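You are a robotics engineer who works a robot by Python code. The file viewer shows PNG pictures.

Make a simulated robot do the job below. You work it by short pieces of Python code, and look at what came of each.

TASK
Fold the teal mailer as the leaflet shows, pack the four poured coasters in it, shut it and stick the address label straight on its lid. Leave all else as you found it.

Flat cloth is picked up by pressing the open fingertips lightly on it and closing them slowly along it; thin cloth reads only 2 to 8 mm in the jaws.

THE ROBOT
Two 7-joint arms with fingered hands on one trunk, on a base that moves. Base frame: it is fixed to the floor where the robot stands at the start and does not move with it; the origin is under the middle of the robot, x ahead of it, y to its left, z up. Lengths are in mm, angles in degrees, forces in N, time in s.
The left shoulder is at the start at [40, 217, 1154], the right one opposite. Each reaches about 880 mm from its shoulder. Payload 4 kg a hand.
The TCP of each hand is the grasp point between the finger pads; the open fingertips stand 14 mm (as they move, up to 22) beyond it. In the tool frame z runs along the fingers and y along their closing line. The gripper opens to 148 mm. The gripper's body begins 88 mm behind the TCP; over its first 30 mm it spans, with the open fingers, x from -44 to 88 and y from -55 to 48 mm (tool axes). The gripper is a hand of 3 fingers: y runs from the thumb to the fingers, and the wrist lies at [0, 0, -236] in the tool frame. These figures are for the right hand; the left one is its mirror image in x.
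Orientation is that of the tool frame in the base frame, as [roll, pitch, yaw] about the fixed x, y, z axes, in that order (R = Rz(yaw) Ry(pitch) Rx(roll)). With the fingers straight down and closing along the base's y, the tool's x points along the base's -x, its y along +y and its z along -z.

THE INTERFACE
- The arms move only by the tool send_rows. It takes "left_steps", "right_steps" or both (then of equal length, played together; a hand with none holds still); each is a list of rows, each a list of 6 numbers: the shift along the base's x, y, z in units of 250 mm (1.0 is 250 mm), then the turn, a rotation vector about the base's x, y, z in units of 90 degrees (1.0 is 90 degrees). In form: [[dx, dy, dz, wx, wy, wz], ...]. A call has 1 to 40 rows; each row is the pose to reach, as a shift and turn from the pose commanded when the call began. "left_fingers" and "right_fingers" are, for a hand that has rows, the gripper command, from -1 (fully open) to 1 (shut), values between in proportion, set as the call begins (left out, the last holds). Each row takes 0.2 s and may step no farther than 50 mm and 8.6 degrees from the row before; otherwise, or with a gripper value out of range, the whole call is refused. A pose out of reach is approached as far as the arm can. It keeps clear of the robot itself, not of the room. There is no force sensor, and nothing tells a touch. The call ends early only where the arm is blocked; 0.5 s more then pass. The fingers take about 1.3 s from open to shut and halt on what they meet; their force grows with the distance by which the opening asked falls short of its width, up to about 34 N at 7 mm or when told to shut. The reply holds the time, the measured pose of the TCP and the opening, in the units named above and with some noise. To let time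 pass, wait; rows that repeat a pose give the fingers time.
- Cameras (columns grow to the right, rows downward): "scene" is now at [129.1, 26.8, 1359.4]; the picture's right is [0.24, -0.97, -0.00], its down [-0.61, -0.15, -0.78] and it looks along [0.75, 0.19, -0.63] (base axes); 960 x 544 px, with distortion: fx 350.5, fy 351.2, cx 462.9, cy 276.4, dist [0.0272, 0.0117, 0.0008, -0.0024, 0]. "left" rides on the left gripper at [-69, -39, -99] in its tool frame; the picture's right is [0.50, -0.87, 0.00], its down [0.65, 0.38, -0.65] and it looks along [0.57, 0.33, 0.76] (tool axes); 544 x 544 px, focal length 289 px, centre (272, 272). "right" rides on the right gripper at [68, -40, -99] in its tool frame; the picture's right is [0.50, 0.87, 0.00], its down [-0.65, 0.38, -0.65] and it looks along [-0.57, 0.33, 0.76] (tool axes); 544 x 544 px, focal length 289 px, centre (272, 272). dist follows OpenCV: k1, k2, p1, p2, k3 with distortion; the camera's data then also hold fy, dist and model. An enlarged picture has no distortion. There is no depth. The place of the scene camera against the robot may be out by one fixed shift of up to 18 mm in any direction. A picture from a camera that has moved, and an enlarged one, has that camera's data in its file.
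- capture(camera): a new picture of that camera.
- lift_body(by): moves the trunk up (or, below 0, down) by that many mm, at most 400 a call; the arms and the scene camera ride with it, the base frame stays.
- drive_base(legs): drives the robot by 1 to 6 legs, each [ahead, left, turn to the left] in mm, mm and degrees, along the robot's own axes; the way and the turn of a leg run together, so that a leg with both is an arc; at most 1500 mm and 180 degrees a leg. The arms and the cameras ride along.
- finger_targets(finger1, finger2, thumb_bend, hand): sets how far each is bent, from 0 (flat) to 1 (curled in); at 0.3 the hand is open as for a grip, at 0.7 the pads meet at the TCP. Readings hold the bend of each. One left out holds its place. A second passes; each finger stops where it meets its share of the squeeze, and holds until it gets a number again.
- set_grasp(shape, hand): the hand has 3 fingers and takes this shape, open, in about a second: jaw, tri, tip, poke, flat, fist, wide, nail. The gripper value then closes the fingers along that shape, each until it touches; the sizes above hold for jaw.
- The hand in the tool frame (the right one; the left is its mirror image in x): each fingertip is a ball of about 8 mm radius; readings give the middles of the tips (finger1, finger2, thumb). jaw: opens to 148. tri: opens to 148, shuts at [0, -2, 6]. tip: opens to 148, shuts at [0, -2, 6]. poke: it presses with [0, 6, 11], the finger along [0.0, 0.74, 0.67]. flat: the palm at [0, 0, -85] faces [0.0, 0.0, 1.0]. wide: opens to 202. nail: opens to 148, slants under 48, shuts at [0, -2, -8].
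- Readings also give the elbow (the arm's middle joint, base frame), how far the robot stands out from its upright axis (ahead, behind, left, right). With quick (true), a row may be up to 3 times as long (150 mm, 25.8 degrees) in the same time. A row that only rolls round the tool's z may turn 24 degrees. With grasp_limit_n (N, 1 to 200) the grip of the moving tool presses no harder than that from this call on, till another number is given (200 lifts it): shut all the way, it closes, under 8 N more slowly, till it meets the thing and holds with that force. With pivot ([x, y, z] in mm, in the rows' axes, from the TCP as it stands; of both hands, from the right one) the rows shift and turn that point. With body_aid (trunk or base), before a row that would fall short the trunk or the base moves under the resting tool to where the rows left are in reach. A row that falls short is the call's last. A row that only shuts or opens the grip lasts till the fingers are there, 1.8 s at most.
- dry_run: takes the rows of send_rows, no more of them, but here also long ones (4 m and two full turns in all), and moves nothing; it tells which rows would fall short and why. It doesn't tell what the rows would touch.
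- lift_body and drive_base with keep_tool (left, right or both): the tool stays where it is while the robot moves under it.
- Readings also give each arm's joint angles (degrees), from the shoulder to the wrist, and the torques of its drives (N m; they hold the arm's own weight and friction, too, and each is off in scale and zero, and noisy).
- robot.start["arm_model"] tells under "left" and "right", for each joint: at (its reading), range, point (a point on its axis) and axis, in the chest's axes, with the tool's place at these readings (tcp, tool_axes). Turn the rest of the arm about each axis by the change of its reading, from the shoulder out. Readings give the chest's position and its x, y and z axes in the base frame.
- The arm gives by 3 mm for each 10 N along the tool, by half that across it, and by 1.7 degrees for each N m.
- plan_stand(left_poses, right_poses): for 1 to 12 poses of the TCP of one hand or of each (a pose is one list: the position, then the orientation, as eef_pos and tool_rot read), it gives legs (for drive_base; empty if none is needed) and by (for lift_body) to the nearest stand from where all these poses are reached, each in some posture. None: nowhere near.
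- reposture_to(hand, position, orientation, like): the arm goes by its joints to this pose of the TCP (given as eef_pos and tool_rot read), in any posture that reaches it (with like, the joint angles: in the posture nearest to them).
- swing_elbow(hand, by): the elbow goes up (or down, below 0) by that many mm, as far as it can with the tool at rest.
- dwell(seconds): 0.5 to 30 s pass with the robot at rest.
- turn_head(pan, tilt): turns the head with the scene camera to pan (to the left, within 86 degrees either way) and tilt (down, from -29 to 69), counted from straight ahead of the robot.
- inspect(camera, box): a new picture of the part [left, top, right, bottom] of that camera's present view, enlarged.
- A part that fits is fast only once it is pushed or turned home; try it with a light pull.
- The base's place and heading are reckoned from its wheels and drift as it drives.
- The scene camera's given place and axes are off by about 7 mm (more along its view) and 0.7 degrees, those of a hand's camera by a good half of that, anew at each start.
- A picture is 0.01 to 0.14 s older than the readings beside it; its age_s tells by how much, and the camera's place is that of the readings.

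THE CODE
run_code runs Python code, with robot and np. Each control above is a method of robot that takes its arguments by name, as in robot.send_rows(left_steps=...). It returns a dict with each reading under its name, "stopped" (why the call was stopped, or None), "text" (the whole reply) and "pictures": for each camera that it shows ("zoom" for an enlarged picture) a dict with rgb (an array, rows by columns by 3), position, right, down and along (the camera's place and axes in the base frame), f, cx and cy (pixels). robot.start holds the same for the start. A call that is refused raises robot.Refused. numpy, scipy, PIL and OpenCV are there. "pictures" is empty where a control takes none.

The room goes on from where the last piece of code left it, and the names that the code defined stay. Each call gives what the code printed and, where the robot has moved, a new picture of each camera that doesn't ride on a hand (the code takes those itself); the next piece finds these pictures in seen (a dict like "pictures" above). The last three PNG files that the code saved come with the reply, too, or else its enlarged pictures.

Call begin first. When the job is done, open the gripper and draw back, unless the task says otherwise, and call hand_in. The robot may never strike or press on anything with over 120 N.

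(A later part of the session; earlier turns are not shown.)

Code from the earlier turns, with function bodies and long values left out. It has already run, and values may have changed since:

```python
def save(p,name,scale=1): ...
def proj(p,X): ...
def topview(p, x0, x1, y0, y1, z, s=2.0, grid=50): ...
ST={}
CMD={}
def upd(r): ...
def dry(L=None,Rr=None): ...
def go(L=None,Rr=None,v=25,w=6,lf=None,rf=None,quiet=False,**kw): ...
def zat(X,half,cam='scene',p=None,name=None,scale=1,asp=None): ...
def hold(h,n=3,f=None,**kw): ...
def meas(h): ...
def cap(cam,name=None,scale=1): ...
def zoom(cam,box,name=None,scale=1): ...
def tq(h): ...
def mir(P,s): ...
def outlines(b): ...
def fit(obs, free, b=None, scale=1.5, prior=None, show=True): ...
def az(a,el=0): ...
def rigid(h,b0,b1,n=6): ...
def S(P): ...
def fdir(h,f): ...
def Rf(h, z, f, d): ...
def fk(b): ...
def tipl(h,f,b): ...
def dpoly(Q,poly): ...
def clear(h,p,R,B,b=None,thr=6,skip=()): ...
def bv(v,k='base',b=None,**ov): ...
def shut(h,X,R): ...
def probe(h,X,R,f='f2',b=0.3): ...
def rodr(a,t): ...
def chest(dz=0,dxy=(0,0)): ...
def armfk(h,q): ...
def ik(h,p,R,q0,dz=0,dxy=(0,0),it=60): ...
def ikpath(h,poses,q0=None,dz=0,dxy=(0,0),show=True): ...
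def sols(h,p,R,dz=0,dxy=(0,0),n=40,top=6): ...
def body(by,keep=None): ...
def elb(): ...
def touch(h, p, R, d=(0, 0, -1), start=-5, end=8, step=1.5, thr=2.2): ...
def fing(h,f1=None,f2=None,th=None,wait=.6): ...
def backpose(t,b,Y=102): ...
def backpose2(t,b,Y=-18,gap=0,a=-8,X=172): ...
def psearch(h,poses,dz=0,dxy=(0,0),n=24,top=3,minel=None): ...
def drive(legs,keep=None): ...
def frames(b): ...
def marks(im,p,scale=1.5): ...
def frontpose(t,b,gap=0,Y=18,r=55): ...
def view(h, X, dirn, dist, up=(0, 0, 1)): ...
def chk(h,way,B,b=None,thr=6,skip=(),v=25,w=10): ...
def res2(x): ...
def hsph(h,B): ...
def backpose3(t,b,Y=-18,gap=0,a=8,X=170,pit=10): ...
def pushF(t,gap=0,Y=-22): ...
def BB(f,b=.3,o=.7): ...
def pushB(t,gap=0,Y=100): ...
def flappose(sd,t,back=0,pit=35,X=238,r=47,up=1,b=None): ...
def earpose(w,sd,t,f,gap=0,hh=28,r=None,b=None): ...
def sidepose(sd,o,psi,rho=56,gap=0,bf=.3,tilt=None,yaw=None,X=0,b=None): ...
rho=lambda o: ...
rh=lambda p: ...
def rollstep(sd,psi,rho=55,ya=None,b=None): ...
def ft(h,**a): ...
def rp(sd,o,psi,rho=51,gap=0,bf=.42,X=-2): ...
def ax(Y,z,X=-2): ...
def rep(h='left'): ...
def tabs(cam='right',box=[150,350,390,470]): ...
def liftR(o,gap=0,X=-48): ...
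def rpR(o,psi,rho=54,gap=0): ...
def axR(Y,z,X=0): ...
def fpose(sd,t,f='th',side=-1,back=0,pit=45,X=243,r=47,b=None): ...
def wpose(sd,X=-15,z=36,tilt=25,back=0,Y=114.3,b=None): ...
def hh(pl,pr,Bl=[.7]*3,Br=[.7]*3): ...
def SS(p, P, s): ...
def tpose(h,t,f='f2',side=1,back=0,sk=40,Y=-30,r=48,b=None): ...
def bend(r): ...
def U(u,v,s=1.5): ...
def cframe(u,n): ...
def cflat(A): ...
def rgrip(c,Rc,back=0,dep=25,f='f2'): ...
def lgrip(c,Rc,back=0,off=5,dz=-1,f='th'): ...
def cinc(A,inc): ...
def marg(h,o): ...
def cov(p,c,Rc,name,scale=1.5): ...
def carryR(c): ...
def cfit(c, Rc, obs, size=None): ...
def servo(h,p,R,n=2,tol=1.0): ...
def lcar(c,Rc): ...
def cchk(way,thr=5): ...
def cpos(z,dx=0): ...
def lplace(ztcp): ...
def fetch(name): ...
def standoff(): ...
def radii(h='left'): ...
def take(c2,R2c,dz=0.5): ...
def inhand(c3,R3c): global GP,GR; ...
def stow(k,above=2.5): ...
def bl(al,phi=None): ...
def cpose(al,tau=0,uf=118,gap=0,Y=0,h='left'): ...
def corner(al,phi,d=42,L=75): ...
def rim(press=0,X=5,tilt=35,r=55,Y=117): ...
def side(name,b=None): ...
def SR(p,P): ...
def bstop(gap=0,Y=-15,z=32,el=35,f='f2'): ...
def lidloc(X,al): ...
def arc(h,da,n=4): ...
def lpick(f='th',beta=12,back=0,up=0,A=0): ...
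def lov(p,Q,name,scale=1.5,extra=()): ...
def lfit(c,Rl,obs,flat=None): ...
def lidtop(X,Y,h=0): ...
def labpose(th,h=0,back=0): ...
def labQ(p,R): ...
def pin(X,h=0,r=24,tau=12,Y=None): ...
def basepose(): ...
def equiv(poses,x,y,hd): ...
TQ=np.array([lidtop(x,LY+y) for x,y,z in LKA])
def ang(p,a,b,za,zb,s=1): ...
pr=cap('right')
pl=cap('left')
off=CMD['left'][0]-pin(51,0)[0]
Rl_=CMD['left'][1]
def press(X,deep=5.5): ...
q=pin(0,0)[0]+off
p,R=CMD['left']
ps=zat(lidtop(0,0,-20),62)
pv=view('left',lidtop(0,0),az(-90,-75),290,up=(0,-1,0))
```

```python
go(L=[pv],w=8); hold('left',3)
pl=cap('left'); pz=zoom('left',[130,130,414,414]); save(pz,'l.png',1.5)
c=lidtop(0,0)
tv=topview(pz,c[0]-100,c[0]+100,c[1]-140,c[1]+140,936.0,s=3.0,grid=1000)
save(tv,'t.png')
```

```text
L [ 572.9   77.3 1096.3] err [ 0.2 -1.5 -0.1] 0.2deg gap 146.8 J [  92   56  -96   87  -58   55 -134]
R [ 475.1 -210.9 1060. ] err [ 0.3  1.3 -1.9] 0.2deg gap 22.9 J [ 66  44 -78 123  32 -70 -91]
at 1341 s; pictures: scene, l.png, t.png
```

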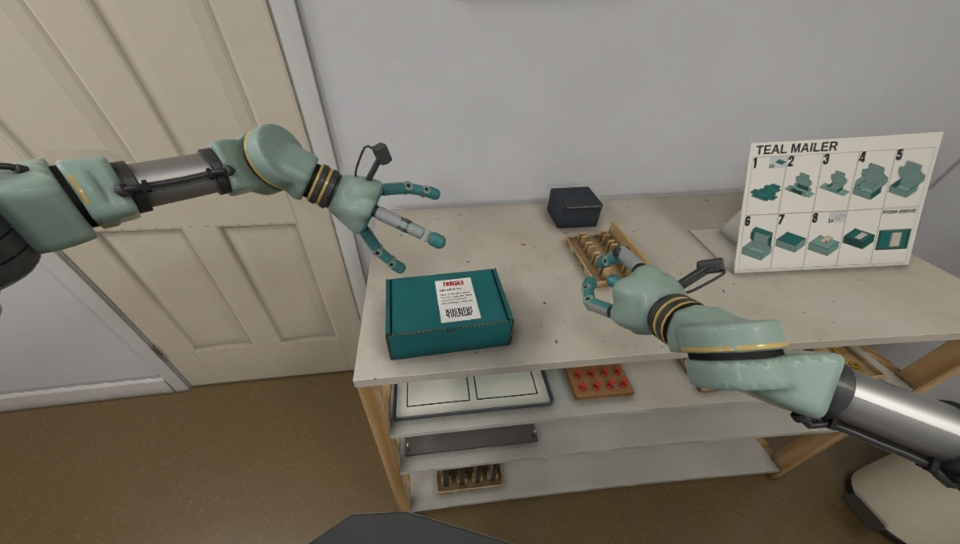

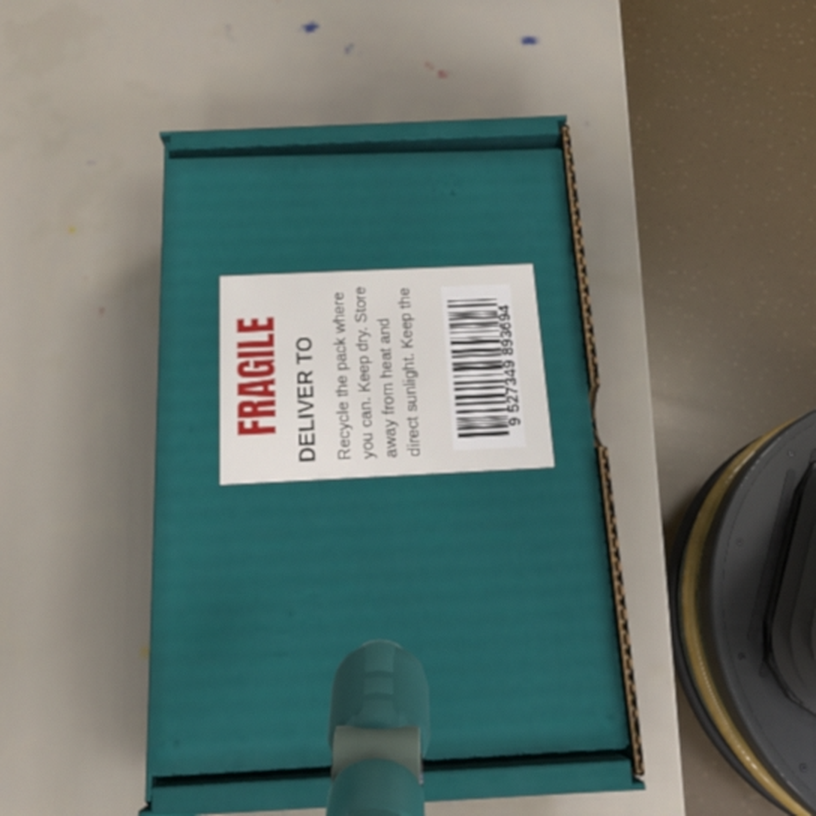

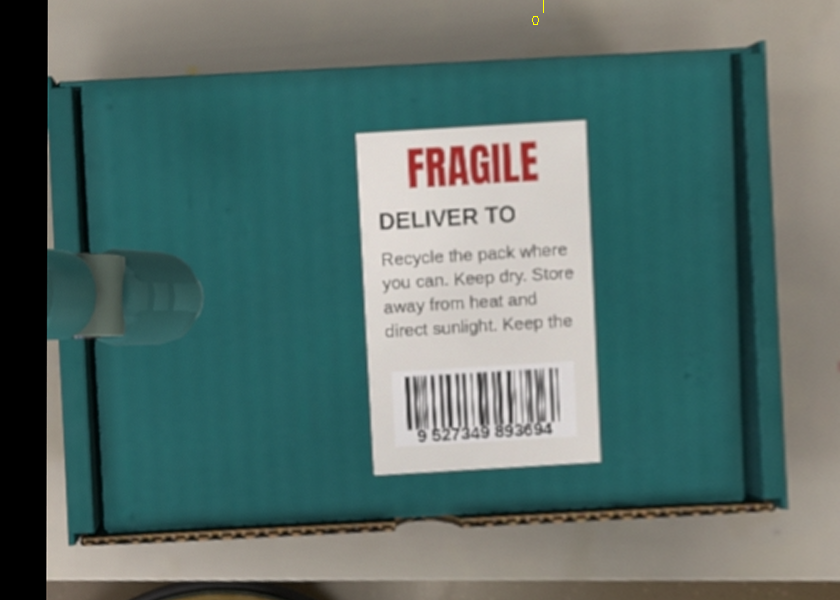

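```python
p,R=CMD['left']; wl=[(np.array([500,260,1130.]),R)]
p2,R2_=CMD['right']; wr=[(np.array([400,-400,1100.]),Rf('right',az(-5,-35),'th',[0,0,1]))]
print(dry(L=wl,Rr=wr))
go(L=wl,Rr=wr,lf=-1,rf=-1)
wl=[(np.array([420,380,1130.]),Rf('left',az(-30,-60),'f2',[0,0.3,-1]))]
d=dry(L=wl); print(d)
if 'every' in d: go(L=wl,w=8)
upd(robot.dwell(seconds=10))
p1=cap('scene')
save(robot.start['pictures']['scene']['rgb'],'start.png')
ps=zat(lidtop(0,0,-20),62); save(ps,'s1.png')
for name,X in dict(rack_front_left=[645,-320,870],disp_front_left=[899.9,-312.6,862.4],leaflet_left=[656.9,-686.2,861.6]).items(): print(name,proj(p1,np.array(X,float))[0])
print(ST['left_finger_gap'],ST['right_finger_gap'])
```

```text
every row is in reach
L [ 497.5  258.8 1130.6] err [-2.5 -1.2  0.6] 0.2deg gap 146.8 J [  93   83  -92   98  -60   74 -148]
R [ 399.1 -400.7 1100.7] err [-0.9 -0.7  0.7] 0.2deg gap 147.6 J [  80   69  -80  118   64  -57 -116]
every row is in reach
L [ 420.7  379.1 1129.9] err [ 0.7 -0.9 -0.1] 0.3deg gap 146.8 J [  97  102  -76  135 -116   93  -86]
R [ 399.2 -401.1 1100.7] err [-0.8 -1.1  0.7] 0.2deg gap 147.6 J [  80   69  -80  118   64  -56 -116]
rack_front_left [596.6 288.1]
disp_front_left [559.4 230.5]
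leaflet_left [737.9 276.9]
146.8 147.6
at 1356 s; pictures: scene, start.png, s1.png
```

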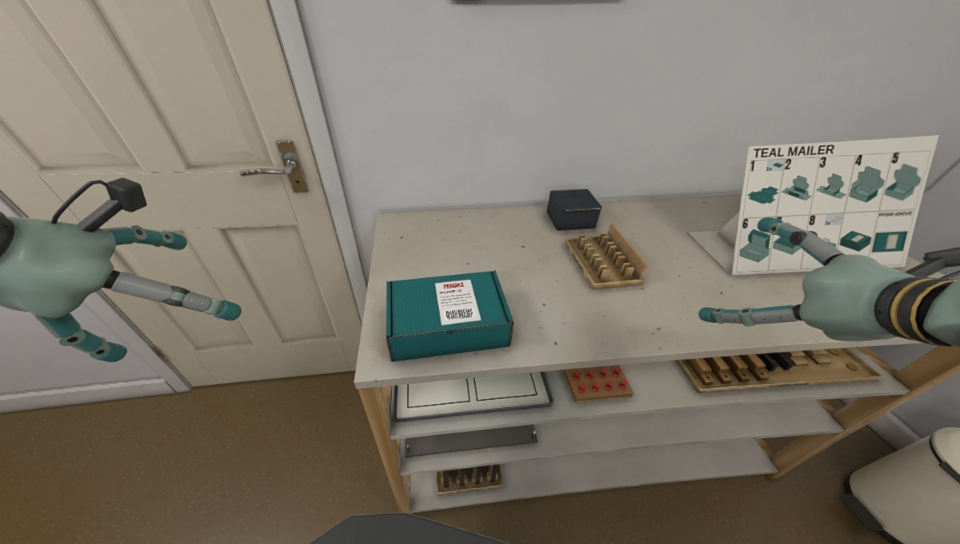

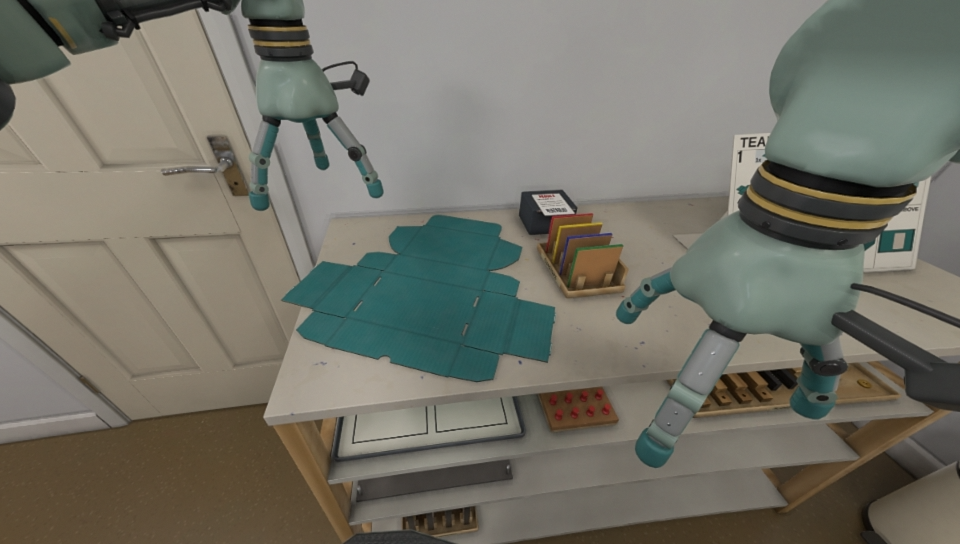

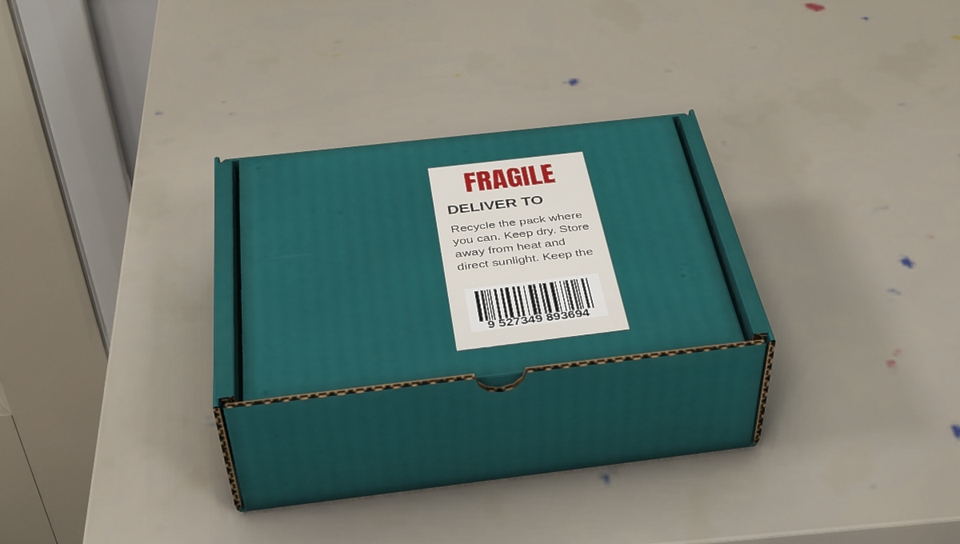

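Request:
hand_in()

```text
Handed in.
```

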